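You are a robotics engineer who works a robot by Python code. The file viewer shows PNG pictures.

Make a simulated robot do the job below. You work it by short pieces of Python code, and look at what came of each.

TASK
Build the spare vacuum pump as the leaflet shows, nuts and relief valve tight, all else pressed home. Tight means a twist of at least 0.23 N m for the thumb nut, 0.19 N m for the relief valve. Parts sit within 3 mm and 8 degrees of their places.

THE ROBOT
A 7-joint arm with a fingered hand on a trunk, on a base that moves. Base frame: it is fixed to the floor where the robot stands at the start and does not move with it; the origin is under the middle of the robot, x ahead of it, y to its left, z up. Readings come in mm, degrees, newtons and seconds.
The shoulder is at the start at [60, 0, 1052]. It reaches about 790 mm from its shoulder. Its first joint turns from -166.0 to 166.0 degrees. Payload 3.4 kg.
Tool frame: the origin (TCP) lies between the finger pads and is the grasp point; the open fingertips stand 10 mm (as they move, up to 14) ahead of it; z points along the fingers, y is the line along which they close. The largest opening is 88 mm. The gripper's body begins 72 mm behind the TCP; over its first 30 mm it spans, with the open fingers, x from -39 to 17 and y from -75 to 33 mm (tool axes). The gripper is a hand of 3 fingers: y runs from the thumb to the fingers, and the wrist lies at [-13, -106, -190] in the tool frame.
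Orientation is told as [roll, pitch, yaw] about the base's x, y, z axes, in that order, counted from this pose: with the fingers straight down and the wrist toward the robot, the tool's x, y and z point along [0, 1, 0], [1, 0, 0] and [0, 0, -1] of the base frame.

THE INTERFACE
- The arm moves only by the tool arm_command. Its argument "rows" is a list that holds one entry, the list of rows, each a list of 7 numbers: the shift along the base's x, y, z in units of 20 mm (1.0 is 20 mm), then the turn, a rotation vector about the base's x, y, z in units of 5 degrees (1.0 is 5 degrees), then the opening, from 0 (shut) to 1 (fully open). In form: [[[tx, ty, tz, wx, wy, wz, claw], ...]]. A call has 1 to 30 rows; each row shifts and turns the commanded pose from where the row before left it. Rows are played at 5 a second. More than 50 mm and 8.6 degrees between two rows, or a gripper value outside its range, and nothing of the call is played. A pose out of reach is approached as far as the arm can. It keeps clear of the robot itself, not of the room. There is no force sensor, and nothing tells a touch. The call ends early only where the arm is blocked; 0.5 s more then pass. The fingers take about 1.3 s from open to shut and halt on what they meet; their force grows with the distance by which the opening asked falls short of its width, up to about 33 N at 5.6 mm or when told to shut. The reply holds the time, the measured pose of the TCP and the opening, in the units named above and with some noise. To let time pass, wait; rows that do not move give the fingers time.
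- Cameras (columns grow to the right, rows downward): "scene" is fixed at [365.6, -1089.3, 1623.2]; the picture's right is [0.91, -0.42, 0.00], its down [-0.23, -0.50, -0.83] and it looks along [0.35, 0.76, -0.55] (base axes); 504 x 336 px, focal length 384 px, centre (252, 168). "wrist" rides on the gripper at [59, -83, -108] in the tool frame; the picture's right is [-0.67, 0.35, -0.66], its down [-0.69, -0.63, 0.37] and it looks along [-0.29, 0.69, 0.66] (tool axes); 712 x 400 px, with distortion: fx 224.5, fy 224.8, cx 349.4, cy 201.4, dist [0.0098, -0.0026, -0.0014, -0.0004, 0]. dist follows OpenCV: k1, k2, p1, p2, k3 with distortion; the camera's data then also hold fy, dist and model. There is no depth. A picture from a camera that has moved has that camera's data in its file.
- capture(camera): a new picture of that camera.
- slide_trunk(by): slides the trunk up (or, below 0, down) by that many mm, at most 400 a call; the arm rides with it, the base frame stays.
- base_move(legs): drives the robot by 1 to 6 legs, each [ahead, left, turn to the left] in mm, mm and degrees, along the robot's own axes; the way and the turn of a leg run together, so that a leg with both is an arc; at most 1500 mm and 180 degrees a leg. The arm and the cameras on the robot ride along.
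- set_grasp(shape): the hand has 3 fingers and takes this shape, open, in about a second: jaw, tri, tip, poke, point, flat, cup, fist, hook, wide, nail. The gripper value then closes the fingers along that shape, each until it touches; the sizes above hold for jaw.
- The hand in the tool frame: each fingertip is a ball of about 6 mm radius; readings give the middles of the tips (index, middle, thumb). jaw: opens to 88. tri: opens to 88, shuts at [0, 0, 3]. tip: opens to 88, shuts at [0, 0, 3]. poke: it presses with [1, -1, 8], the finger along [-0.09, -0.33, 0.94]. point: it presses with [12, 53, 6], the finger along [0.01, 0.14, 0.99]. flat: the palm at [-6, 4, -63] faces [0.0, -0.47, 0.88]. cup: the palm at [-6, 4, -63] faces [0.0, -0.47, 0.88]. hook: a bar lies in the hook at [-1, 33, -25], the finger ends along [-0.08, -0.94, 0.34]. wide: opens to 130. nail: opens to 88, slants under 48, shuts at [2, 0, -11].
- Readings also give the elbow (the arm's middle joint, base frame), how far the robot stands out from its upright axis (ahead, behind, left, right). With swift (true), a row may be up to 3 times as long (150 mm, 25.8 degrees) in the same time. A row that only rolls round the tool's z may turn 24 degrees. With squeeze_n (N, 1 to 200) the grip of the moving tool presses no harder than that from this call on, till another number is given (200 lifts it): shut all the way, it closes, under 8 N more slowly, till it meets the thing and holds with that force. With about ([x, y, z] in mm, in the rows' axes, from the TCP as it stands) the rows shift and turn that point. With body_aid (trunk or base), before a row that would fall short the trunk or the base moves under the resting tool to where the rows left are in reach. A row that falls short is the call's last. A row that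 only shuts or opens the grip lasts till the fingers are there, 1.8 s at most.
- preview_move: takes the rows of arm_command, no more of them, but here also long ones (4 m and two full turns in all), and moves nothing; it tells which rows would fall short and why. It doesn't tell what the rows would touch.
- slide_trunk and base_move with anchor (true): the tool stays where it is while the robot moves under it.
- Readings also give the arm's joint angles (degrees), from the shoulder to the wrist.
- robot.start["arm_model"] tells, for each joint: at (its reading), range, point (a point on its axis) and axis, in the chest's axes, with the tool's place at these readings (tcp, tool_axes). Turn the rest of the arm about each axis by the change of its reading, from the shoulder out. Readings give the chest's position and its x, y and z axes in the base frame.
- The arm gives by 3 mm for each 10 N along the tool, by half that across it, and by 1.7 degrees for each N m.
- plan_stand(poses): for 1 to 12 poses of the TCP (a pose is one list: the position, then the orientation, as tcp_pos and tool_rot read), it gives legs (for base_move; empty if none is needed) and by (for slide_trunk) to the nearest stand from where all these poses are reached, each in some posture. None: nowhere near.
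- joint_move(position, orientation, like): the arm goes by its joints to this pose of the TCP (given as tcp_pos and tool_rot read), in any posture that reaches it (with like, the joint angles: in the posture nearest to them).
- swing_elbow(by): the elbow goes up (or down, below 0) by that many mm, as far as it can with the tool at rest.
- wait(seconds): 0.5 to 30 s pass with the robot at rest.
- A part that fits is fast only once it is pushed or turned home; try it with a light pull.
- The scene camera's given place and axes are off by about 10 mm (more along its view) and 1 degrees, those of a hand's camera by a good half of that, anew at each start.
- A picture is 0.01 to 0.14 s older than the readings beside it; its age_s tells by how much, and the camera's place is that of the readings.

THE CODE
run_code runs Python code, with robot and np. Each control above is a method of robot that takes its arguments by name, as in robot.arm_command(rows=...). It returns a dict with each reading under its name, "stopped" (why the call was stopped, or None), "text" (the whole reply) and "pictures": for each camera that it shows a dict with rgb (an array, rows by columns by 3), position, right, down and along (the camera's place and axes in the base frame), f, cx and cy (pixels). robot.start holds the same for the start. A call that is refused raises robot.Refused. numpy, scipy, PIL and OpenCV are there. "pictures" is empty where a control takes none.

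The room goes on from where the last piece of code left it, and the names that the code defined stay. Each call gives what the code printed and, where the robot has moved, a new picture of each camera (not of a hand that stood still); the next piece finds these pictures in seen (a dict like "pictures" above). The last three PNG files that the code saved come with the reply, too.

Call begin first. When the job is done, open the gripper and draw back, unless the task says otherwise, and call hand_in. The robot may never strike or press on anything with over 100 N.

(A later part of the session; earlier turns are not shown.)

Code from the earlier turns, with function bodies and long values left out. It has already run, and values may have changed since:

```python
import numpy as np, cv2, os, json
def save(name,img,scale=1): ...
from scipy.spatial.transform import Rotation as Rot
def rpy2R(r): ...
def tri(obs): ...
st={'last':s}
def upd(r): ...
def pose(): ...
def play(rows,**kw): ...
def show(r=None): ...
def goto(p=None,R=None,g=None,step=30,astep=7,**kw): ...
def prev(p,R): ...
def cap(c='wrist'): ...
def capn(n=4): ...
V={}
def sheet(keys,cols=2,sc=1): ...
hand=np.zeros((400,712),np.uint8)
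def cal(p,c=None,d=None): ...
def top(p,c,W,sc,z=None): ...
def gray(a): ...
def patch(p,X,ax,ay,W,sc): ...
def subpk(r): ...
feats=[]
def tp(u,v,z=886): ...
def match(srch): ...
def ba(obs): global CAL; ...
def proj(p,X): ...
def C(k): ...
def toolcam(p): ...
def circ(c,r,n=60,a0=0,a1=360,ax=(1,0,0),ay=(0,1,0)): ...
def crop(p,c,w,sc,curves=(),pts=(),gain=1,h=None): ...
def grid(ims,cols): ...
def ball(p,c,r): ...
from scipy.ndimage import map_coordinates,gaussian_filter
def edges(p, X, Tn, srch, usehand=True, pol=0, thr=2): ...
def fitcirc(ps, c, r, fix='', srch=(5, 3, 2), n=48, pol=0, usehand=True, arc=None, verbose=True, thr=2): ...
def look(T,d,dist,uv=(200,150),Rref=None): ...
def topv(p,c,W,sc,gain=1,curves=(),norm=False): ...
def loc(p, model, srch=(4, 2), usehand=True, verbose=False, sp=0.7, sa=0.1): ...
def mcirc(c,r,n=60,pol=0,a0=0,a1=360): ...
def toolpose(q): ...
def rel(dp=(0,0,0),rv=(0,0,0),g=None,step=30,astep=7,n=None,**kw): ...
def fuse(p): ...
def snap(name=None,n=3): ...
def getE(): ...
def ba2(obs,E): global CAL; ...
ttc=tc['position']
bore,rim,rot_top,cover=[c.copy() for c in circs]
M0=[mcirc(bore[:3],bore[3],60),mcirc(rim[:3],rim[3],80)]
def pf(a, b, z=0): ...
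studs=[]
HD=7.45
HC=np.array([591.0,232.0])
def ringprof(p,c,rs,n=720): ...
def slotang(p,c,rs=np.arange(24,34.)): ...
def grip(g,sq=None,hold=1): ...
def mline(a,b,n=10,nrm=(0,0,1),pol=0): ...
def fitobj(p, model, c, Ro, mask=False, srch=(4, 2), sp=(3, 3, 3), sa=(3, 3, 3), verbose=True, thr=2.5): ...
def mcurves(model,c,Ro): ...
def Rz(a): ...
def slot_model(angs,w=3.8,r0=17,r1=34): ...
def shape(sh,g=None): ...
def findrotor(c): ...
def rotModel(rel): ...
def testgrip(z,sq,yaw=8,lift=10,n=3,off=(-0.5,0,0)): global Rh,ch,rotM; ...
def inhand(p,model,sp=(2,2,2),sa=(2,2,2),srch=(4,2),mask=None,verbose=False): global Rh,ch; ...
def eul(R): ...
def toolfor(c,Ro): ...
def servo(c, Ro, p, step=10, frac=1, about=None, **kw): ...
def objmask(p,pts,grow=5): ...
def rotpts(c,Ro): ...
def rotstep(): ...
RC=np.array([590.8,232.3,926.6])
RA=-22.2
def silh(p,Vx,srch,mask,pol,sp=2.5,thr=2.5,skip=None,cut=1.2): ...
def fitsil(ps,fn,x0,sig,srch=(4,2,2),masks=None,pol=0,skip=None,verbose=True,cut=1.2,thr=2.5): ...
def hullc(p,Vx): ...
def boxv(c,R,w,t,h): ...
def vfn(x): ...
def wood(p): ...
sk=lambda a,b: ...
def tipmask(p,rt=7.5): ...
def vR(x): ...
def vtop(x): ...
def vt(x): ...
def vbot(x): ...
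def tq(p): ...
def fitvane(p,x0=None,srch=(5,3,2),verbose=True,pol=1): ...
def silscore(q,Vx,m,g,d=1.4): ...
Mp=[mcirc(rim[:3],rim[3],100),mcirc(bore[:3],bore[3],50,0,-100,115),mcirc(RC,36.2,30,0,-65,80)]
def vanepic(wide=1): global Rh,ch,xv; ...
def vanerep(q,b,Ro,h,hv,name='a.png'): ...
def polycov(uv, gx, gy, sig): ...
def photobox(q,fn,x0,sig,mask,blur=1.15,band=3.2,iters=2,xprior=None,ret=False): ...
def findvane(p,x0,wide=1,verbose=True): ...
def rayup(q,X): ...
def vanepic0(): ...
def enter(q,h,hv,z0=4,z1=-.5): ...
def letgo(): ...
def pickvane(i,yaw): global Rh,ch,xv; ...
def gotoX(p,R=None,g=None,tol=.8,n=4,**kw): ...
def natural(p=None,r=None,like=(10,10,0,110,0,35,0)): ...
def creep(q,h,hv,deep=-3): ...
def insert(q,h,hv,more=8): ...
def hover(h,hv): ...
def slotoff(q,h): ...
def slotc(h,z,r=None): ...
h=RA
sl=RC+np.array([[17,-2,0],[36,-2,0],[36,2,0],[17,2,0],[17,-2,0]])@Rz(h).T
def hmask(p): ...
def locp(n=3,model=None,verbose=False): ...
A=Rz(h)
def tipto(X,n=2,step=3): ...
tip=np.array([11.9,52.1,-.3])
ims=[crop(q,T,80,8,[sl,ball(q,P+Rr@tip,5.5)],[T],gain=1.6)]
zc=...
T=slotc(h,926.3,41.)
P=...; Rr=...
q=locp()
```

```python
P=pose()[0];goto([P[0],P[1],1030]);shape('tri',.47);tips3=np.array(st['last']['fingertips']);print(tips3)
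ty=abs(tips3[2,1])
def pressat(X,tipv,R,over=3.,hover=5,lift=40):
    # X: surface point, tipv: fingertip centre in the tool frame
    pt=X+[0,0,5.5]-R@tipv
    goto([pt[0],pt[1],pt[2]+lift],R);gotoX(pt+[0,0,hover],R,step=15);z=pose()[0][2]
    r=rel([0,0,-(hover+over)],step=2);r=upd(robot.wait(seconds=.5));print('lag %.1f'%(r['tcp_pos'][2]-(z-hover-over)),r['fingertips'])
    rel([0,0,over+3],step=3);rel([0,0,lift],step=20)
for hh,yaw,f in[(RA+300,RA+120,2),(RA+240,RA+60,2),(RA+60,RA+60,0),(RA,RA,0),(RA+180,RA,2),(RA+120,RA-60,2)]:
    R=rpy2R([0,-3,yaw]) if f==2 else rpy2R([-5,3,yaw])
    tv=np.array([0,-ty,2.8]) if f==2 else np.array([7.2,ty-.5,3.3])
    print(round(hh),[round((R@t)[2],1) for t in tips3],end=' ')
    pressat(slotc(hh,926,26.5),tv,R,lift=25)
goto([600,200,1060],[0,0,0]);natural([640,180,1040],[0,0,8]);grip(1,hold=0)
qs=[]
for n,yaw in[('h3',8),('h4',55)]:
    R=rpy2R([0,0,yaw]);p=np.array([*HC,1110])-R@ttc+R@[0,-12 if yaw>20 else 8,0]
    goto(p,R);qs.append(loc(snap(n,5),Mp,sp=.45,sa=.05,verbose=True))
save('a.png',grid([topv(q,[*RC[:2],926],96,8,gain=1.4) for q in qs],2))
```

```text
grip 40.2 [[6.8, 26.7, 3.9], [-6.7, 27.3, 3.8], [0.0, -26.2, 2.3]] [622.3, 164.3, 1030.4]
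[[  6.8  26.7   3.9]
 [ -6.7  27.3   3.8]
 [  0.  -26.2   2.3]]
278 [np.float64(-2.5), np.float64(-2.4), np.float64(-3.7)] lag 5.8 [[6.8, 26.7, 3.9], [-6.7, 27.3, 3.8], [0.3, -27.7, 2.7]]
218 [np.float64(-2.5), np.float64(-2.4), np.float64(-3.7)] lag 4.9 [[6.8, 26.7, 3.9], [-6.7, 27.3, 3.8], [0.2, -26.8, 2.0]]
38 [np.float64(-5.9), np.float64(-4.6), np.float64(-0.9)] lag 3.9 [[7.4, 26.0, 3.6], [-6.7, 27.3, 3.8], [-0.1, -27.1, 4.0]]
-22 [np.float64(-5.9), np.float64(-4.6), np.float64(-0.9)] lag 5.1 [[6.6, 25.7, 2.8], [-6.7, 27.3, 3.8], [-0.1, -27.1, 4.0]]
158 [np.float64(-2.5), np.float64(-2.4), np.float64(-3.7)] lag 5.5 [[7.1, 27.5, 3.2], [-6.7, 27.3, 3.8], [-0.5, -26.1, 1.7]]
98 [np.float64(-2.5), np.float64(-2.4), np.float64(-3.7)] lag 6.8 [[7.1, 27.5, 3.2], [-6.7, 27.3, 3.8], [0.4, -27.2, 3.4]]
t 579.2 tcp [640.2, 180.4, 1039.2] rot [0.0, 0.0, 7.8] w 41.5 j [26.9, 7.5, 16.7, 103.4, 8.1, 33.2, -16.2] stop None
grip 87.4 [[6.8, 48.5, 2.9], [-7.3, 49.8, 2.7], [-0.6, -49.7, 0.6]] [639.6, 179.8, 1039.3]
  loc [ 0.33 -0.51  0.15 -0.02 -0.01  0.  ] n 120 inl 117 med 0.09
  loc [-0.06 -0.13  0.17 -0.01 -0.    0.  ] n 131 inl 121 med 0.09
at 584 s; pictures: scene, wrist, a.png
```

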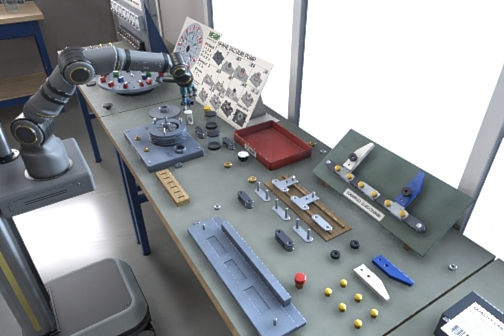

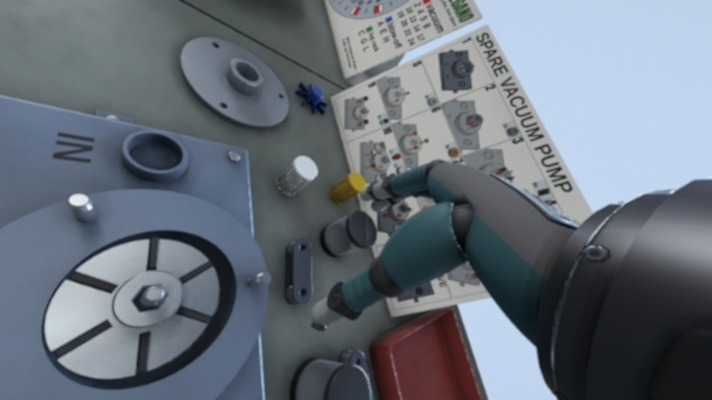

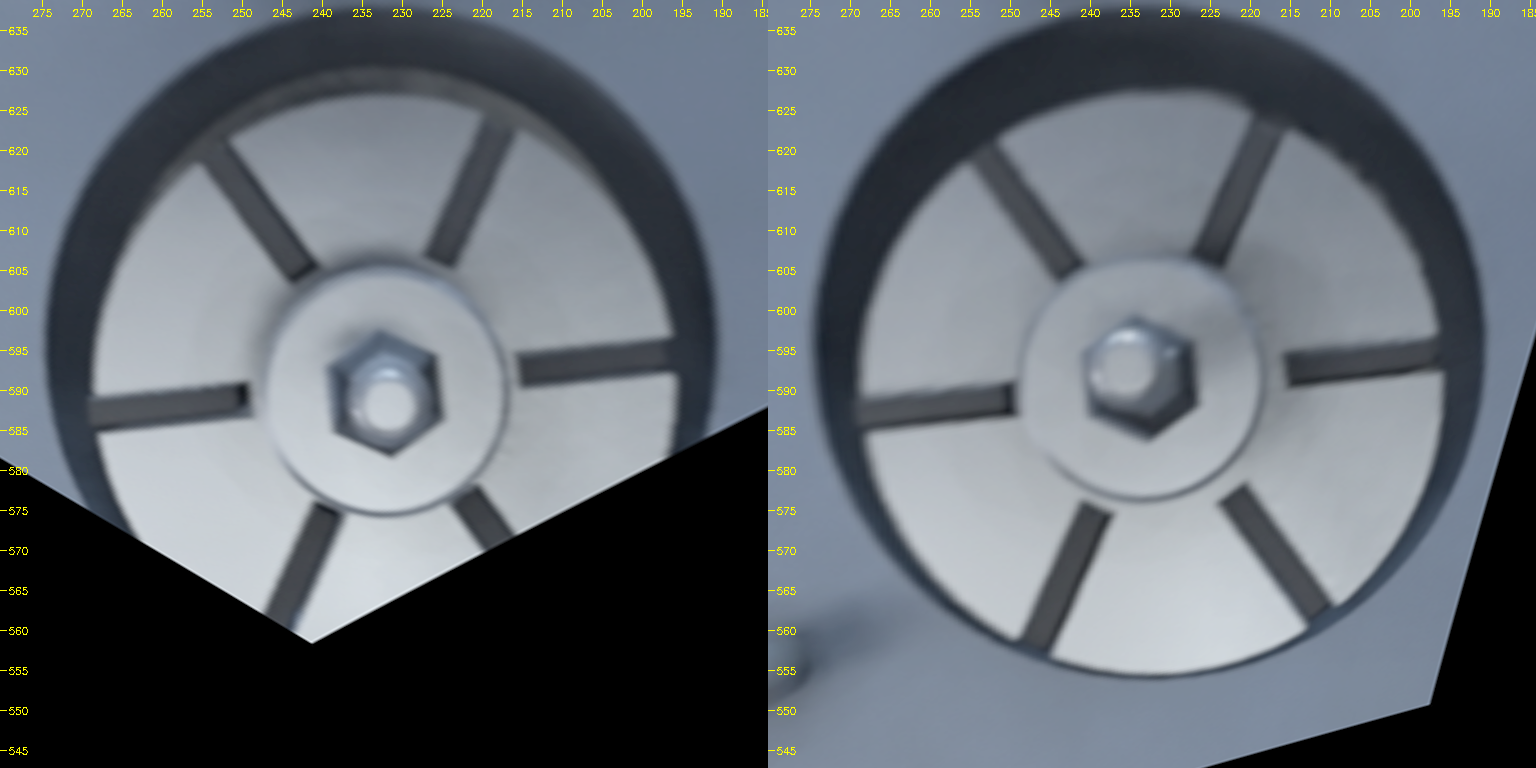

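```python
goto([650,350,1030],[0,0,30]);qs=[]
for n,pp,yaw in[('e1',[690,490,960],20),('e2',[660,560,960],65)]:
    t=prev(pp,[0,0,yaw])
    if 'every row' not in t:print(t[:150]);continue
    show(goto(pp,[0,0,yaw]));qs.append(snap(n,4))
ps=qs+[C('s1'),C('s2')]
cv=fitcirc(ps,cover[:3],70,arc='far',srch=(3,2))
hubo=fitcirc(ps,[*cv[:2],877],19,arc='far',srch=(5,3,2));hubi=fitcirc(ps,[*cv[:2],hubo[2]],14.5,srch=(3,2),pol=1)
holes=[fitcirc(ps,[*(feats[i][0][:2]),cv[2]],4.5,srch=(3,2),n=16,pol=1) for i in(6,11,12)]
for x in holes:print(np.linalg.norm(x[:2]-cv[:2]),np.degrees(np.arctan2(x[1]-cv[1],x[0]-cv[0])))
foot=fitcirc(ps+[C('c1'),C('s3')],[*cv[:2],853],70,fix='xyr',arc='near',srch=(3,2))
save('a.png',grid([crop(q,cv[:3],250,3.1,[circ(b[:3],b[3]) for b in[cv,hubo,hubi,foot]+holes]) for q in qs],2))
```

```text
t 587.1 tcp [689.9, 490.7, 957.6] rot [0.1, 0.2, 20.3] w 87.4 j [-19.3, 42.4, 7.7, 67.7, -20.3, 35.2, 24.0] stop None
t 589.5 tcp [659.9, 558.4, 959.4] rot [0.1, -0.1, 65.1] w 87.4 j [-7.6, 57.0, 36.5, 49.8, -12.2, 47.0, -30.6] stop None
  circle [642.79 516.31 859.03  70.04] n 169 med 0.09
  circle [642.57 516.21 878.43  14.88] n 191 med 0.2
  circle [642.56 516.25 878.82  14.76] n 191 med 0.24
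  circle [623.95 461.27 858.31   4.14] n 52 med 0.2
  circle [603.64 559.73 859.91   3.55] n 17 med 0.08
  circle [699.7  527.89 858.72   3.92] n 48 med 0.17
58.18060802362977 -108.89808880716612
58.46262648737636 132.04373290586219
58.078569027635204 11.49511657724037
  circle [642.79 516.31 858.52  70.  ] n 242 med 0.37
at 590 s; pictures: scene, wrist, a.png
```

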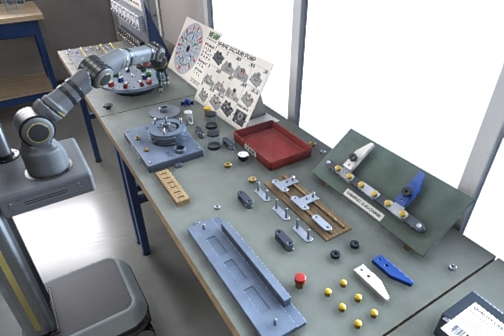

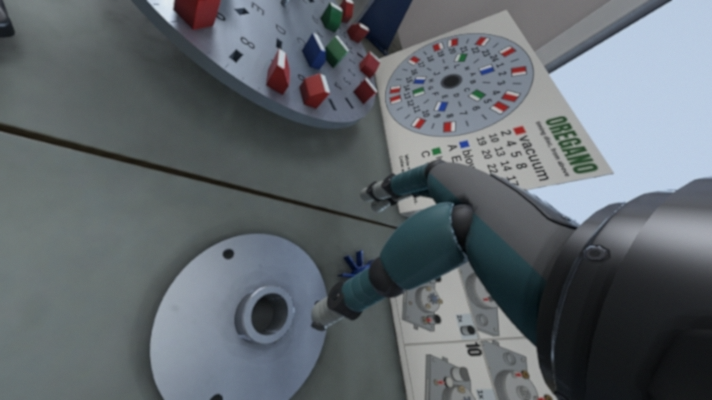

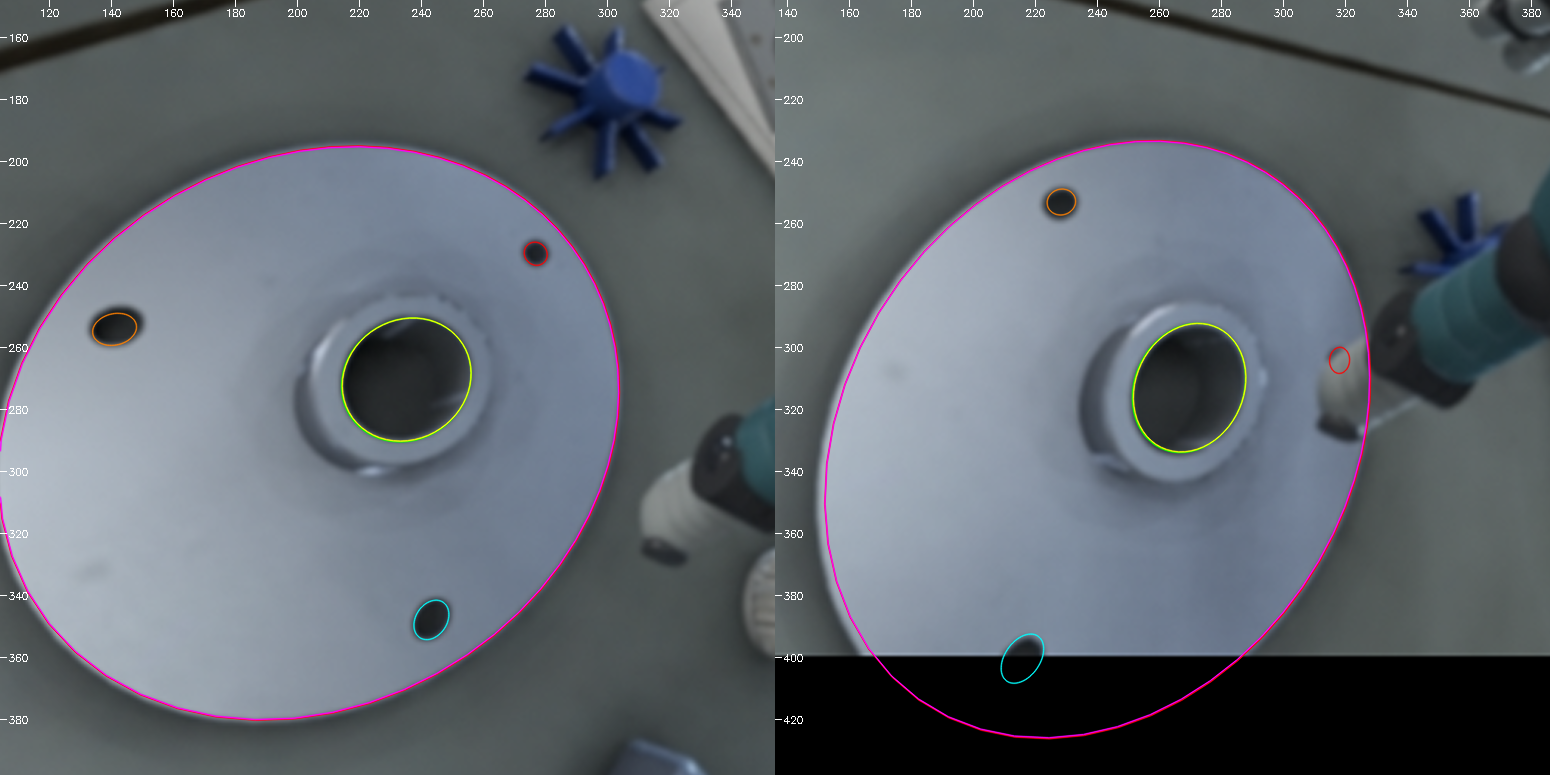

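```python
covM=[mcirc([0,0,0],70,110),mcirc([0,0,19.7],14.8,24,1)]+[mcirc(Rz(a)@[58,0,0],4.1,12,1) for a in(0,120,240)]
cc=np.array([642.7,516.3,859.]);ca=11.35
R=rpy2R([0,0,27]);pg=np.array([*cc[:2],872.5])-R@[-.3,-.5,0]
goto([650,540,960],R,.68);gotoX(pg+[0,0,35],R);show(gotoX(pg,R,step=10))
grip(0,22,hold=2);p=snap()
c0,Ro=fitobj(p,covM,cc,Rz(ca),mask=hmask(p),sp=(2,2,.5),sa=(.3,.3,3));P,Rr=toolpose(p);ch=Rr.T@(c0-P);Rh=Rr.T@Ro;print('in hand',ch,eul(Ro))
ims=[crop(p,c0,220,3.3,mcurves(covM,c0,Ro))]
rel([0,0,12],step=4)
for i in range(4):
    r=upd(robot.wait(seconds=1.));p=snap();c1,R1=inhand(p,covM,srch=(6,3,2),sp=(3,3,3),sa=(4,4,4));print(r['time'],ch,eul(R1),r['fingertips'],r['grip_width'],r['tcp_pos'])
ims.append(crop(p,c1,220,3.3,mcurves(covM,c1,R1)));save('a.png',grid(ims,2))
```

```text
t 599.0 tcp [641.8, 516.6, 871.1] rot [0.0, 0.1, 26.9] w 61.8 j [-25.6, 44.3, 3.6, 81.3, -23.2, 19.3, 27.9] stop None
grip 32.4 [[8.0, 20.5, 3.5], [-7.9, 21.4, 3.6], [-0.2, -25.6, 3.6]] [642.1, 516.8, 870.8]
  obj d [-1.95  0.2   0.24 -0.02  0.14  0.15] n 115 inl 115 med 0.06
in hand [ 0.67 -1.85 11.68] [ 0.    0.14 11.5 ]
603.1 [ 0.57 -1.61 12.22] [ 0.3   0.27 10.15] [[6.7, 20.9, 3.3], [-8.7, 21.4, 3.8], [1.3, -25.2, 3.2]] 28.6 [644.6, 517.5, 883.3]
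604.1 [ 0.49 -1.61 12.23] [ 0.31  0.29 10.36] [[6.7, 20.9, 3.3], [-8.7, 21.4, 3.8], [1.3, -25.2, 3.2]] 28.6 [644.6, 517.5, 883.3]
605.1 [ 0.26 -1.61 12.22] [ 0.24  0.29 11.02] [[6.7, 20.9, 3.3], [-8.7, 21.4, 3.8], [0.3, -24.6, 3.9]] 28.6 [644.6, 517.5, 883.3]
606.1 [ 0.26 -1.6  12.23] [ 0.24  0.29 11.02] [[6.7, 20.9, 3.3], [-8.7, 21.4, 3.8], [0.3, -24.6, 3.9]] 28.6 [644.6, 517.5, 883.3]
at 606 s; pictures: scene, wrist, a.png
```

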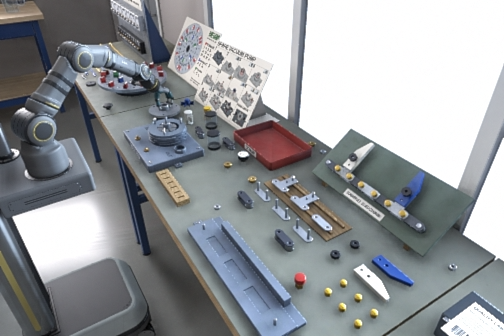

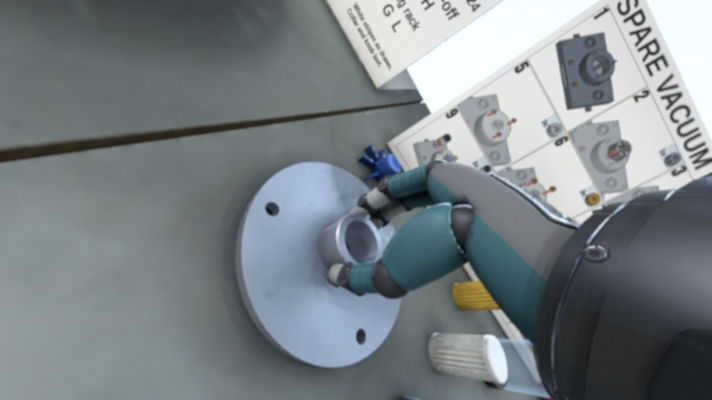

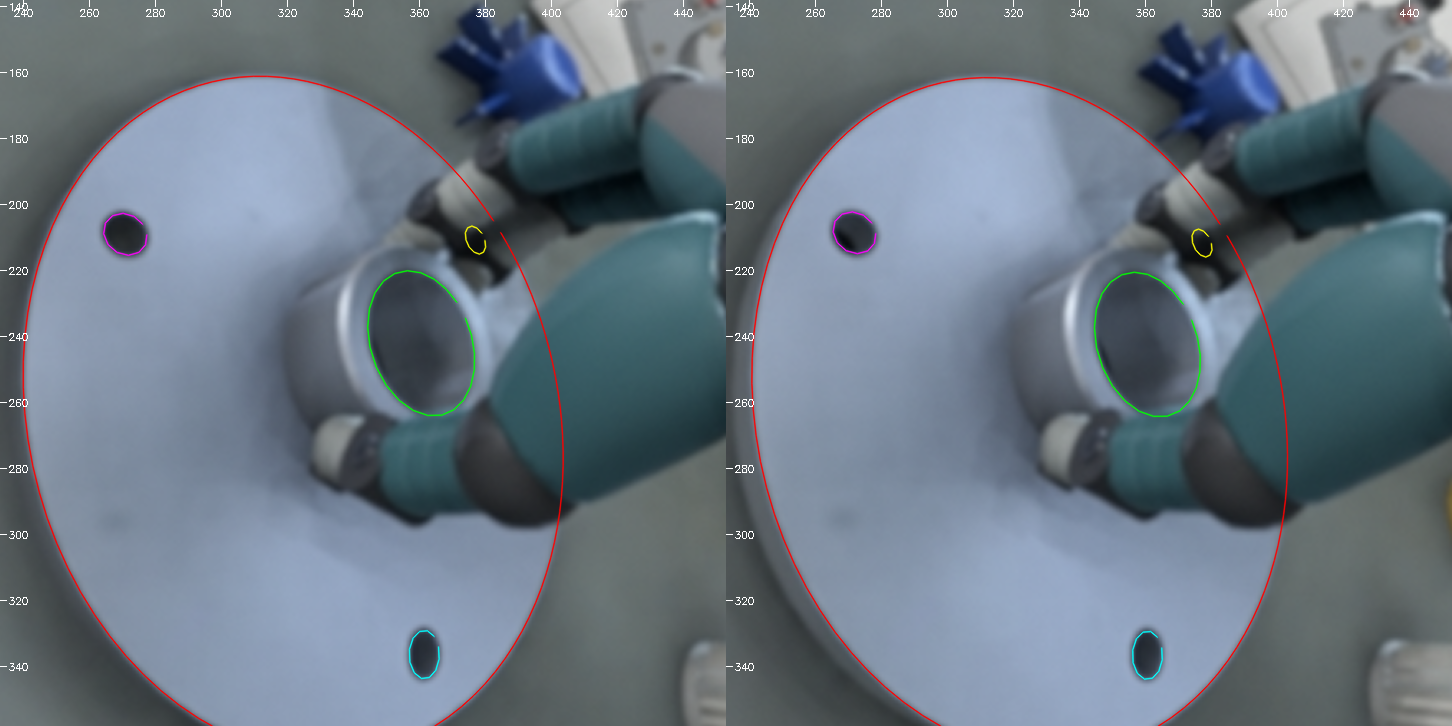

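```python
ksA=['s3','c1','c2','c3','c4','c5','c6','h1','h2','d1','d2','d3','d4','d5','d6','d7','d8'];Q={k:C(k) for k in ksA}
for k in['r9','r10','r11','r12','h3','h4','k1','k3']:Q[k]=loc(cal(V[k]),Mp,sp=.45,sa=.05)
def see(X,m=25):
    o=[]
    for k,q in Q.items():
        uv=proj(q,X)
        if (X-q['position'])@q['along']>50 and m<uv[0]<300 and m<uv[1]<400-m and np.linalg.norm(X-q['position'])<340:o.append(k)
    return o
sock=[]
for c in(pf(0,117,893),pf(0,-117,893)):
    ks=see(c) or ['s3'];
    if len(ks)<4:ks+=['c7','v1'];Q['c7']=C('c7');Q['v1']=C('v1')
    ps=[Q[k] for k in ks];print(ks)
    xi=fitcirc(ps,c,16,srch=(3,2,1.5),pol=1,arc='far');xo=fitcirc(ps,xi[:3],20,srch=(2,1.5),fix='z');sock.append((xi,xo))
    print(Rz(HD).T@(xi[:3]-[*HC,0]))
def brassch(p):
    q=dict(p);f=p['rgb'].astype(np.float32);g=np.clip(128+(f[...,0]-f[...,2]),0,255);q['rgb']=np.dstack([g]*3);return q
def hexv(x):return np.vstack([circ([x[0],x[1],z],x[3],7,x[4],x[4]+360)[:6] for z in(x[2],x[5])])
ports=[]
for c in(np.array([481,267.5,887]),np.array([494,171.5,887])):
    ks=see(c,30);ps=[brassch(Q[k]) for k in ks];print(ks)
    x=fitsil(ps,hexv,[*c,11,HD,882],[3,3,3,2,20,3],srch=(5,3,2),masks=[hand]*len(ps),pol=-1);ports.append(x);print(Rz(HD).T@(x[:3]-[*HC,0]))
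ims=[crop(Q[k],sock[0][0][:3],80,4.5,[circ(b[:3],b[3]) for b in sock[0]]) for k in('s3','c1','d3','h2')]+[crop(Q[k],sock[1][0][:3],80,4.5,[circ(b[:3],b[3]) for b in sock[1]]) for k in('c6','d6','d7','v1')]
ims+=[crop(Q[k],ports[0][:3],60,6,[hullc(Q[k],hexv(ports[0]))]) for k in('c1','d1','d3','d5')]+[crop(Q[k],ports[1][:3],60,6,[hullc(Q[k],hexv(ports[1]))]) for k in('c2','c6','d2','d5')]
save('a.png',grid(ims,4))
```

```text
['s3', 'c1', 'c2', 'h2', 'd1', 'd3', 'd4', 'd5', 'r9', 'r10', 'r11', 'h4', 'k1']
  circle [575.88 349.37 895.73  17.24] n 605 med 0.19
  circle [576.04 349.5  895.73  20.3 ] n 382 med 0.25
[  0.23 118.34 895.73]
['c6', 'd7', 'd8', 'k3']
  circle [606.28 114.62 895.43  17.  ] n 192 med 0.13
  circle [606.42 114.71 895.43  20.32] n 86 med 0.13
[  -0.06 -118.37  895.43]
['c1', 'c2', 'c3', 'd1', 'd2', 'd3', 'd5', 'r9', 'r11', 'h3']
  fit [480.19 268.4  886.35  10.95   7.32 885.26] n 313 inl 306 med 0.13
[-105.15   50.46  886.35]
['c2', 'c3', 'c6', 'd2', 'd5']
  fit [493.22 169.22 887.67  10.92   7.34 886.58] n 187 inl 187 med 0.1
[-105.1   -49.57  887.67]
Traceback (most recent call last):
  File "code75", line 24, in <module>
    ims=[crop(Q[k],sock[0][0][:3],80,4.5,[circ(b[:3],b[3]) for b in sock[0]]) for k in('s3','c1','d3','h2')]+[crop(Q[k],sock[1][0][:3],80,4.5,[circ(b[:3],b[3]) for b in sock[1]]) for k in('c6','d6','d7','v1')]
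                                                                                                                   ~^^^
KeyError: 'v1'
at 606 s; pictures: none, as the robot has not moved
```

```python
SIN=pf(0.1,118.35,895.6);SOUT=pf(0,-118.35,895.6)
def mhex(x):
    v=hexv(x);return [mline(v[i],v[(i+1)%6],5) for i in range(6)]
def hexm(c,z):
    v=circ([c[0],c[1],z],10.95,7,HD,HD+360);return [mline(v[i]*.85+v[i+1]*.15,v[i]*.15+v[i+1]*.85,5) for i in range(6)]
PL=pf(-105.1,50.2,886);PR=pf(-105.1,-49.8,887)
Ml=[mcirc(SIN,17.15,50,1),mcirc(SOUT,17.1,50,1)]+hexm(ports[0],886)+hexm(ports[1],887.2)
for k in('c1','d3','d5','r11'):loc(Q[k],Ml,sp=.45,sa=.05,verbose=True)
def covpts(c,Ro):return c+np.vstack([circ([0,0,0],70,36),circ([0,0,-8],70,36),circ([0,0,20],20,8)])@Ro.T
def covstep():
    p=snap(n=3);c1,R1=inhand(p,covM,srch=(5,3,2));m=objmask(p,covpts(c1,R1),4)
    q=loc(p,Ml+M0[1:],usehand=m,sp=.45,sa=.05,verbose=True);P,Rr=toolpose(q);c1=P+Rr@ch;R1=Rr@Rh
    print('cover',c1-[*HC,0],eul(R1),'inhand',ch,st['last']['grip_width'],st['last']['time']);return q,c1,R1
r=rel([0,0,130],step=16);print(r['grip_width'])
Rt=Rz(HD);pt,Rn=toolfor([*HC,1000],Rt);show(goto(pt,Rn,step=20))
q,c1,R1=covstep();servo([*HC,985],Rt,q,step=5);q,c1,R1=covstep()
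save('a.png',crop(q,(250,240),420,3,mcurves(covM,c1,R1)+[m[0] for m in Ml],h=320))
```

```text
loc [-0.19 -0.1   0.01 -0.    0.01 -0.  ] n 80 inl 76 med 0.14
  loc [ 0.08 -0.04 -0.05  0.   -0.01  0.  ] n 77 inl 68 med 0.19
  loc [-0.04 -0.   -0.33  0.01  0.    0.03] n 132 inl 130 med 0.12
  loc [-0.05 -0.04 -0.04  0.01 -0.   -0.01] n 83 inl 74 med 0.19
28.2
t 612.1 tcp [592.9, 229.6, 1013.5] rot [-0.6, -0.2, 23.7] w 28.5 j [20.7, 0.9, 13.4, 115.8, 26.1, 30.9, -42.0] stop None
  loc [-0.78  0.72 -0.01  0.03  0.05  0.02] n 115 inl 99 med 0.14
cover [  -1.48   -1.18 1000.69] [-0.6  -0.34 10.71] inhand [ 1.25 -2.1  12.51] 28.5 612.1
  loc [ 0.38 -0.63 -0.96 -0.04  0.02  0.07] n 118 inl 111 med 0.19
cover [  0.29   1.62 985.73] [-0.59 -0.41  4.78] inhand [ 2.29 -2.05 12.57] 28.7 613.3
at 613 s; pictures: scene, wrist, a.png
```

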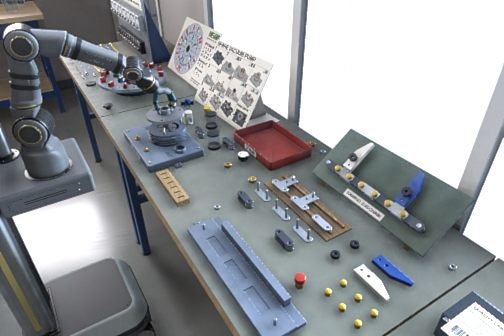

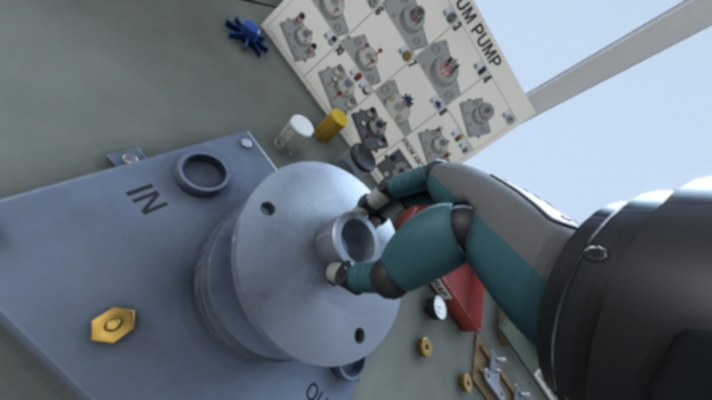

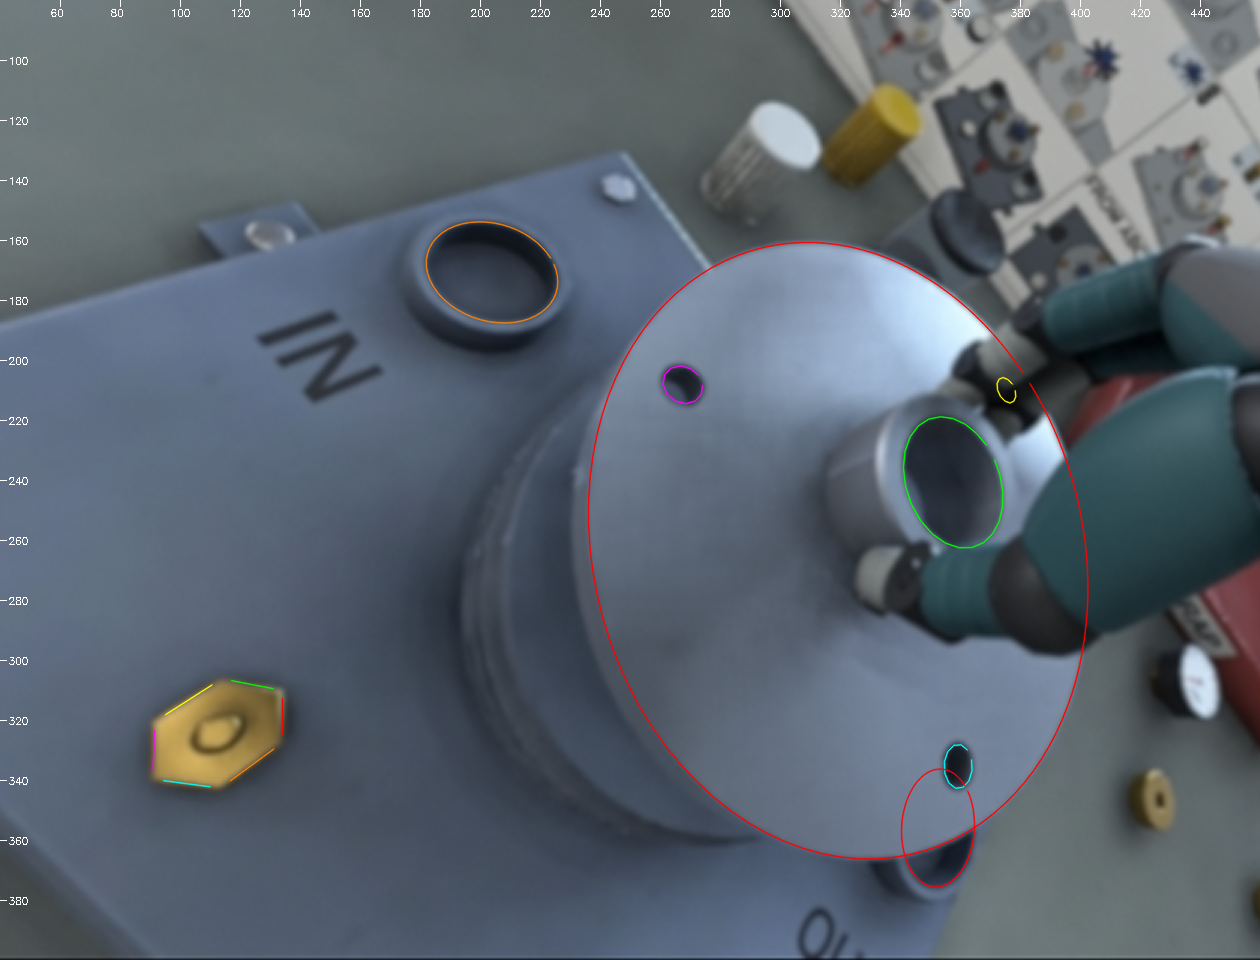

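```python
def trim(step_fn,c,Ro,q,c1,R1,n=6,tp=.4,ta=.35,gain=.8):
    for i in range(n):
        e=np.array(c)-c1;rv=Rot.from_matrix(Ro@R1.T).as_rotvec(degrees=True)
        if np.linalg.norm(e[:2])<tp and abs(e[2])<1 and np.abs(rv).max()<ta:break
        g=gain if np.linalg.norm(e)<3 else 1
        servo(c1+e*g,Rot.from_rotvec(rv*gain,degrees=True).as_matrix()@R1,q,step=4);rel()
        q,c1,R1=step_fn()
    return q,c1,R1
q,c1,R1=trim(covstep,[*HC,963.5],Rt,q,c1,R1)
save('a.png',crop(q,(290,260),260,4.5,mcurves(covM,c1,R1)+[circ(x[:3],3.5) for x in studs],h=220))
```

```text
loc [-0.73  0.55 -0.38 -0.01  0.02  0.02] n 117 inl 106 med 0.15
cover [ -1.14  -1.24 963.45] [-0.06  0.1   8.03] inhand [ 1.71 -2.02 12.6 ] 28.5 615.2
  loc [-0.66 -0.22 -0.58 -0.05  0.03  0.02] n 120 inl 107 med 0.17
cover [  0.49  -0.33 963.34] [-0.09  0.09  8.03] inhand [ 1.69 -2.01 12.62] 28.5 616.1
  loc [-0.42 -0.09 -0.33 -0.04  0.02  0.03] n 119 inl 113 med 0.14
cover [ -0.65   0.59 963.9 ] [-0.17 -0.06  7.55] inhand [ 1.71 -2.   12.62] 28.5 616.9
  loc [-0.37 -0.49  0.13 -0.05  0.01  0.05] n 119 inl 110 med 0.14
cover [  0.45   0.31 963.71] [ 0.06 -0.25  7.17] inhand [ 1.69 -2.01 12.62] 28.5 618.0
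  loc [ 0.48  0.35 -0.89 -0.02 -0.01  0.04] n 116 inl 102 med 0.15
cover [ -0.11  -0.8  962.91] [ 0.08 -0.25  7.15] inhand [ 1.7  -2.02 12.61] 28.5 619.0
  loc [-0.18  0.55  0.24  0.   -0.    0.05] n 118 inl 108 med 0.15
cover [  0.23   0.75 963.18] [ 0.01 -0.19  7.67] inhand [ 1.72 -2.02 12.62] 28.5 619.8
at 620 s; pictures: scene, wrist, a.png
```

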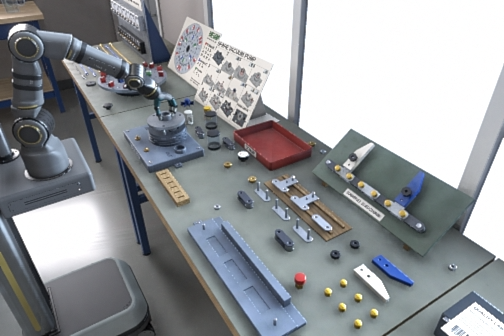

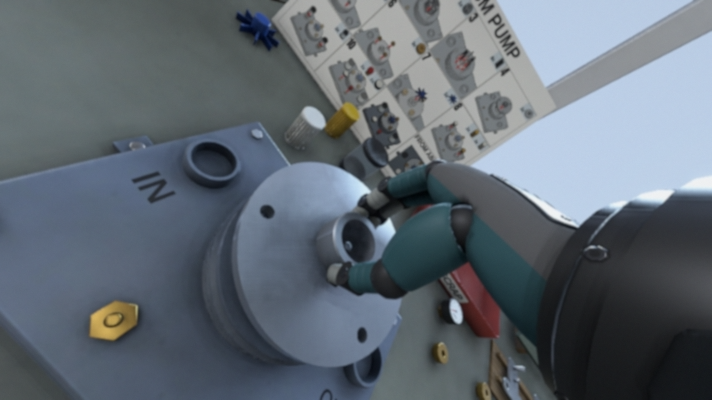

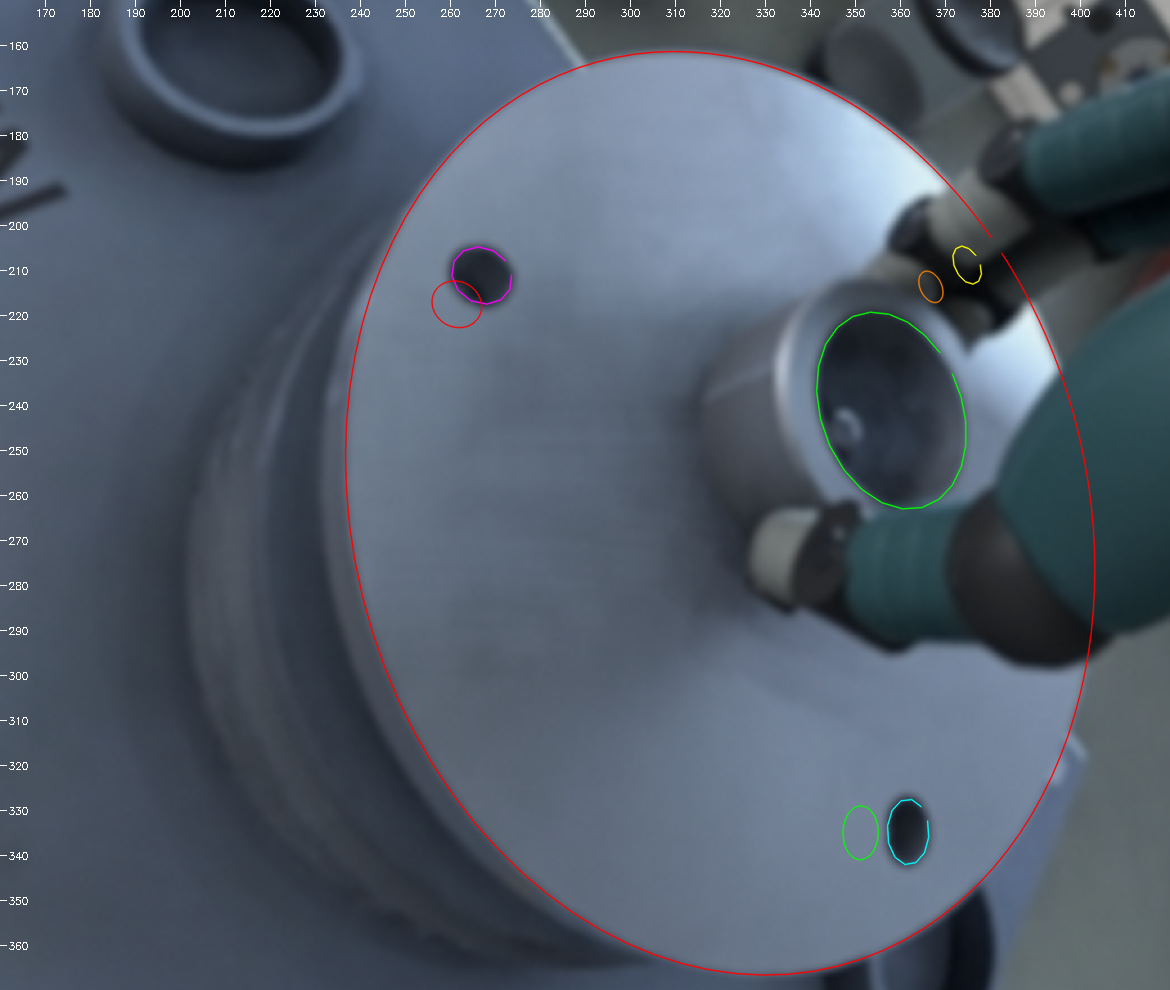

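```python
def descend(step_fn,c,Ro,q,c1,R1,zend,dz=1.5,gain=.5,maxlag=2.5,maxtilt=2.5,n=16,rot=True):
    zc=c1[2]
    for i in range(n):
        if c1[2]<zend:return True,q,c1,R1
        e=np.array(c)-c1[:2];rv=Rot.from_matrix(Ro@R1.T).as_rotvec(degrees=True)*[0,0,gain if rot else 0]
        P,Rr=toolpose(q);d=np.r_[e*gain,-dz];zc-=dz
        play([[*(d/20),*(rv/5),st['g']],[0,0,0,0,0,0,st['g']]]);q,c1,R1=step_fn()
        tl=np.degrees(np.arccos(min(1,R1[2,2])))
        if c1[2]-zc>maxlag or tl>maxtilt:print('resist lag %.1f tilt %.1f'%(c1[2]-zc,tl));return False,q,c1,R1
    return False,q,c1,R1
ok,q,c1,R1=descend(covstep,HC,Rt,q,c1,R1,953)
save('a.png',crop(q,(290,260),260,4.5,mcurves(covM,c1,R1)+[circ(x[:3],3.5) for x in studs],h=220))
```

```text
loc [-0.28  0.25 -0.19  0.01  0.01  0.03] n 117 inl 115 med 0.13
cover [  0.38   0.08 962.1 ] [-0.79 -0.35  7.49] inhand [ 1.73 -2.03 12.55] 28.5 620.6
  loc [ 0.12 -0.9  -0.56 -0.04 -0.   -0.  ] n 120 inl 111 med 0.16
cover [  0.24   0.2  960.5 ] [-0.14 -0.09  7.49] inhand [ 1.8  -2.03 12.66] 28.5 621.1
  loc [-0.24  0.34 -0.03 -0.   -0.    0.01] n 120 inl 111 med 0.14
cover [  0.22   0.02 958.47] [ 0.   -0.09  7.45] inhand [ 1.85 -2.02 12.63] 28.5 622.0
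  loc [-0.99 -0.09 -0.32 -0.01  0.03  0.01] n 121 inl 112 med 0.13
cover [  0.27   0.12 956.69] [ 0.07 -0.06  7.43] inhand [ 1.86 -2.03 12.67] 28.5 622.8
  loc [-0.91 -0.1  -0.14 -0.02  0.03  0.02] n 124 inl 113 med 0.14
cover [ -0.16  -0.64 955.  ] [0.59 0.33 7.49] inhand [ 1.12 -1.93 12.71] 27.8 623.7
  loc [-0.05 -0.65  0.11 -0.02 -0.01  0.03] n 125 inl 119 med 0.14
cover [  0.37  -0.07 954.06] [0.21 0.23 7.25] inhand [ 0.97 -1.88 12.71] 27.7 624.3
  loc [-0.92 -0.22 -0.34 -0.03  0.03  0.02] n 125 inl 116 med 0.14
cover [  0.33  -0.25 952.49] [1.25 0.6  7.94] inhand [ 1.23 -1.89 12.71] 27.7 624.9
at 625 s; pictures: scene, wrist, a.png
```

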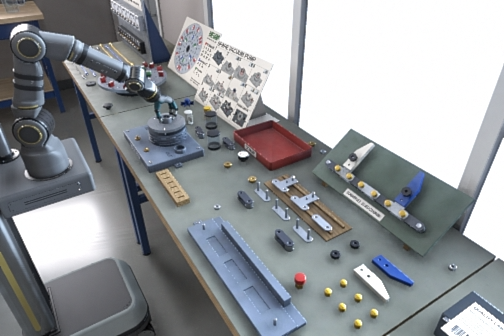

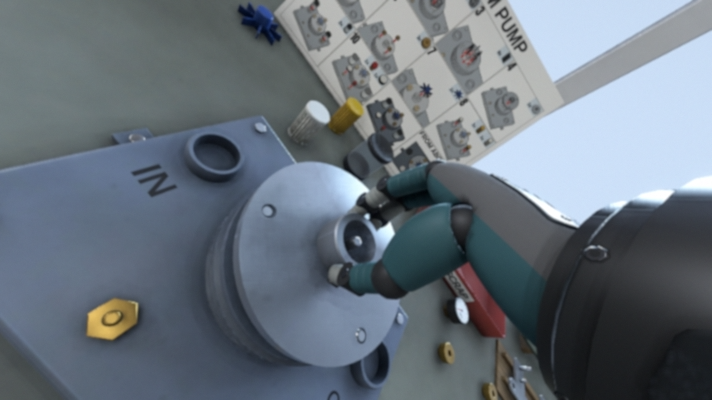

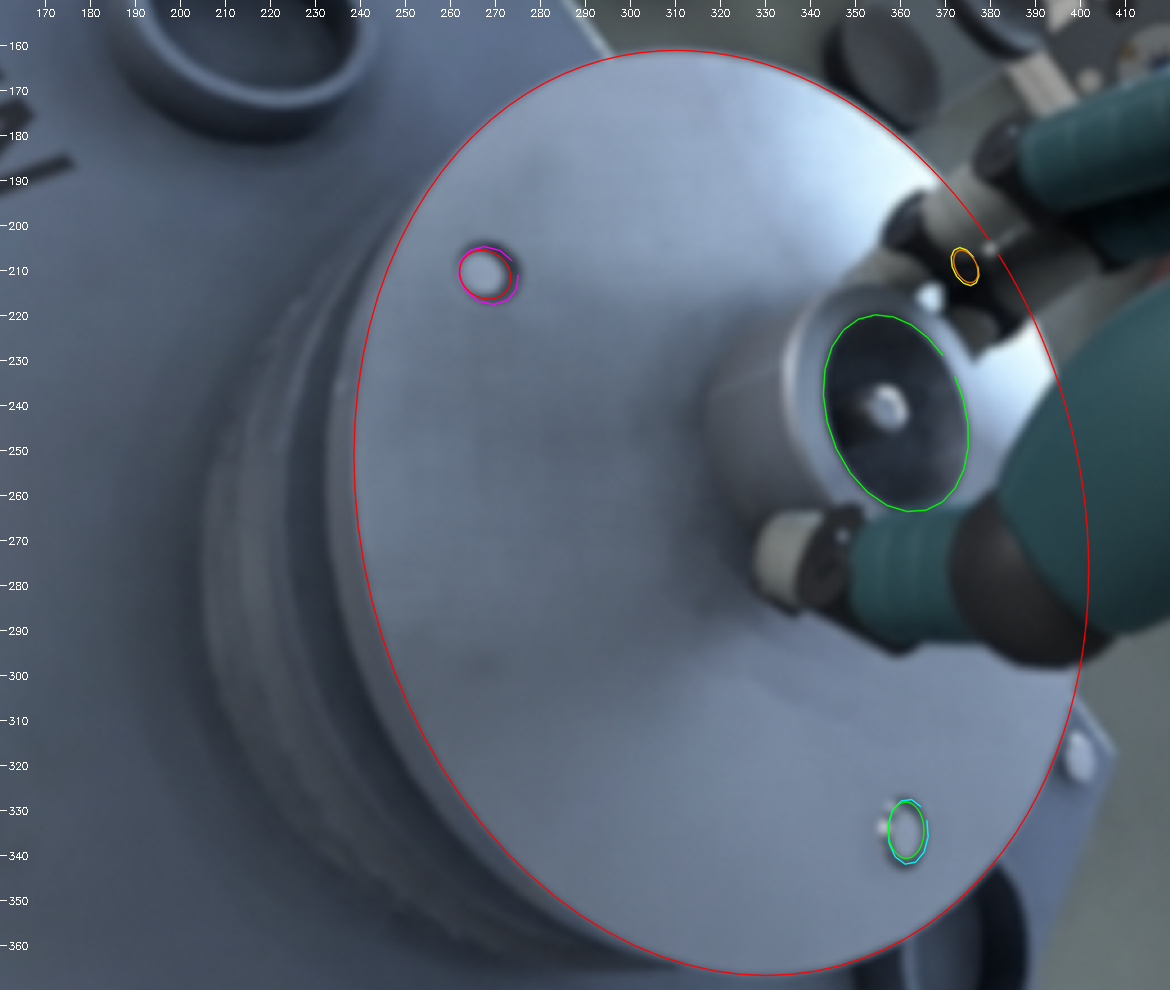

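```python
covM=covM[:2]
def covstep():
    p=snap(n=3);c1,R1=inhand(p,covM,srch=(4,2),sa=(1.5,1.5,.01));m=objmask(p,covpts(c1,R1),4)
    q=loc(p,Ml+M0[1:],usehand=m,sp=.45,sa=.05);P,Rr=toolpose(q);c1=P+Rr@ch;R1=Rr@Rh
    print('cover',c1-[*HC,0],eul(R1),'inhand',ch,st['last']['grip_width'],st['last']['time']);return q,c1,R1
ok,q,c1,R1=descend(covstep,HC,Rt,q,c1,R1,930,dz=2.5,gain=.3,maxlag=4,maxtilt=3,rot=False)
save('a.png',crop(q,(290,260),260,4.5,mcurves(covM,c1,R1)+[circ(x[:3],3.5) for x in studs],h=220))
```

```text
cover [  0.22  -0.   950.59] [0.54 0.39 7.92] inhand [ 1.   -1.85 12.78] 27.7 625.7
cover [  0.07  -0.22 947.49] [0.24 0.32 7.93] inhand [ 0.95 -1.94 12.87] 27.5 626.5
cover [ -0.04   0.03 945.04] [0.18 0.39 7.95] inhand [ 0.91 -1.95 12.9 ] 27.5 627.0
cover [  0.42  -0.   942.42] [0.58 0.52 8.  ] inhand [ 0.96 -2.01 12.91] 27.5 627.7
cover [  0.15  -0.2  939.9 ] [0.27 0.32 8.02] inhand [ 0.95 -1.95 12.99] 27.5 628.3
cover [  0.03   0.15 938.48] [0.36 0.55 8.  ] inhand [ 0.94 -1.96 12.99] 27.5 628.8
cover [  0.2   -0.18 937.4 ] [ 0.16 -0.03  8.01] inhand [ 0.79 -1.94 12.53] 27.6 629.8
cover [  0.17  -0.17 937.44] [ 0.14 -0.04  8.  ] inhand [ 0.76 -2.04 12.19] 27.7 630.6
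resist lag 4.9 tilt 0.1
at 631 s; pictures: scene, wrist, a.png
```

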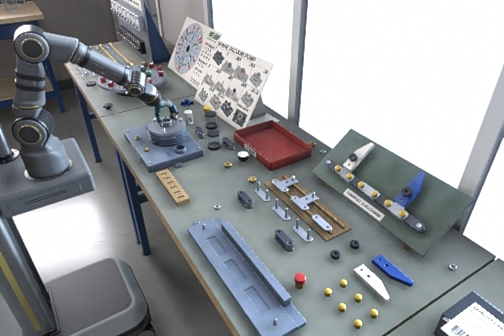

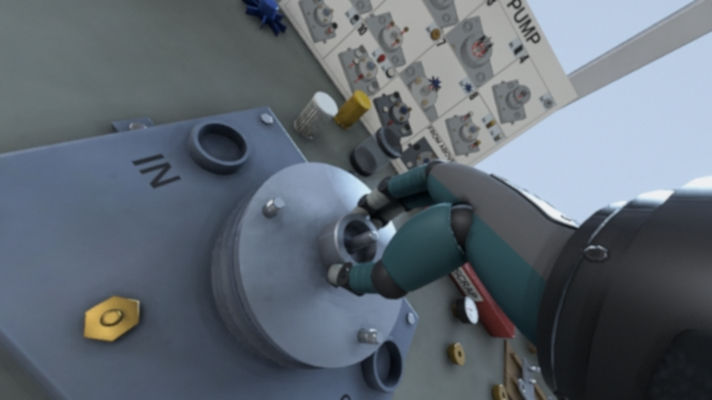

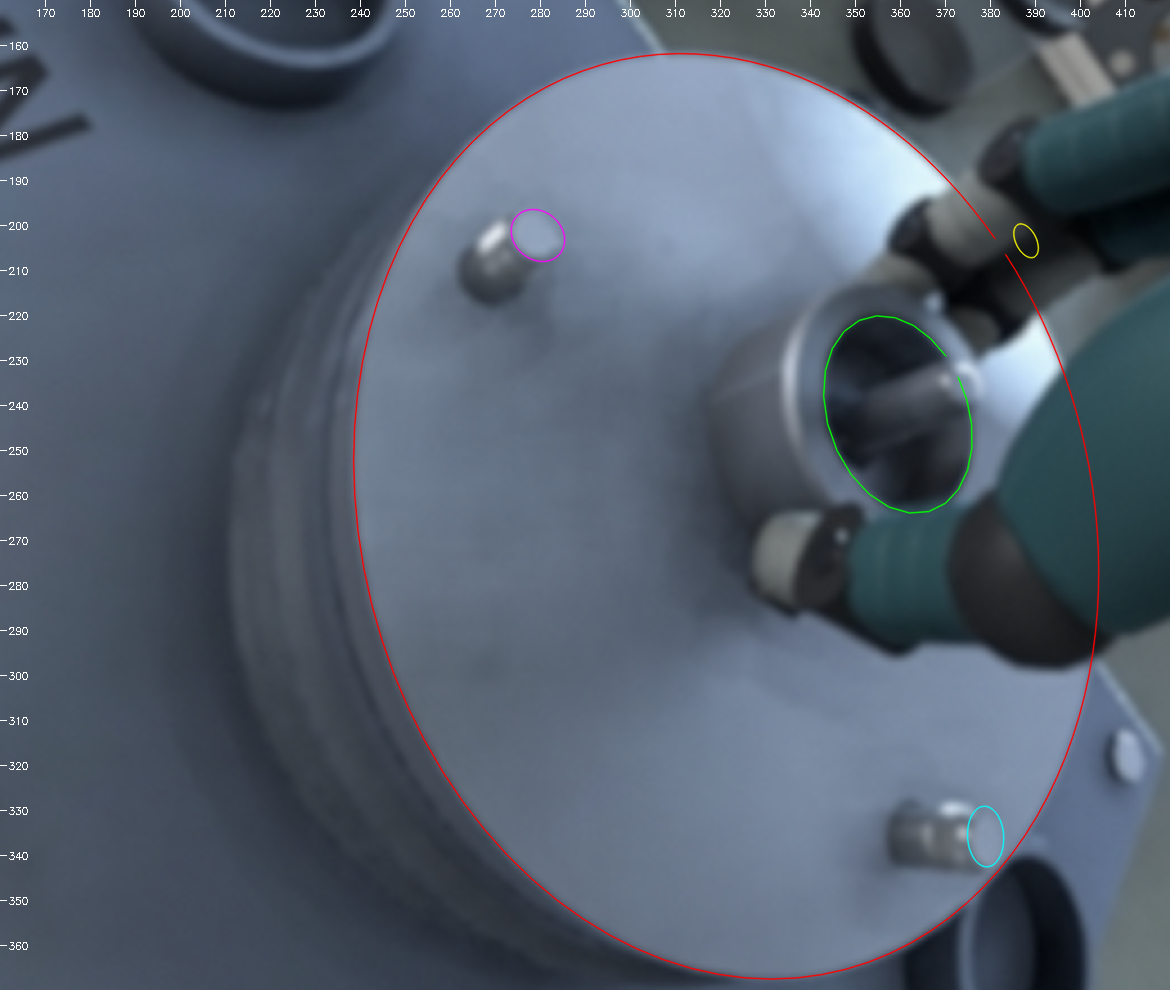

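```python
q=locp(5,Ml)
def sideprof(q,c,r,az,z0,z1,half=12):
    zs=np.arange(z1,z0,-.25);t=np.radians(np.linspace(az-half,az+half,25))
    X=np.stack([c[0]+r*np.cos(t)[None]+0*zs[:,None],c[1]+r*np.sin(t)[None]+0*zs[:,None],zs[:,None]+0*t[None]],-1);uv=proj(q,X)
    return zs,np.stack([map_coordinates(q['rgb'][...,k].astype(float),[uv[...,1],uv[...,0]],order=1).mean(1) for k in range(3)],-1)
def unroll(q,c,r,z0,z1,sc=8,half=60):
    v=q['position'][:2]-np.array(c[:2]);az=np.arctan2(v[1],v[0]);zs=np.arange(z1,z0,-1/sc);t=az+np.arange(-np.radians(half),np.radians(half),1/sc/r)
    X=np.stack([c[0]+r*np.cos(t)[None]+0*zs[:,None],c[1]+r*np.sin(t)[None]+0*zs[:,None],zs[:,None]+0*t[None]],-1);uv=proj(q,X).astype(np.float32)
    im=cv2.remap(q['rgb'],uv[...,0],uv[...,1],cv2.INTER_CUBIC).astype(float);lo,hi=np.percentile(im,[.5,99.5]);im=np.clip((im-lo)/(hi-lo)*255,0,255).astype(np.uint8)
    for z in range(int(z0)+1,int(z1)):
        y=int((z1-z)*sc);cv2.line(im,(0,y),(10 if z%5==0 else 4,y),(255,255,0),1)
        if z%5==0:cv2.putText(im,str(z),(12,y+4),0,.4,(255,255,0),1)
    return im
save('a.png',grid([unroll(q,HC,70,880,945,8,35),unroll(cal(V['g5']),HC,70,880,945,8,35)],2))
```

```text
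at 631 s; pictures: a.png
```

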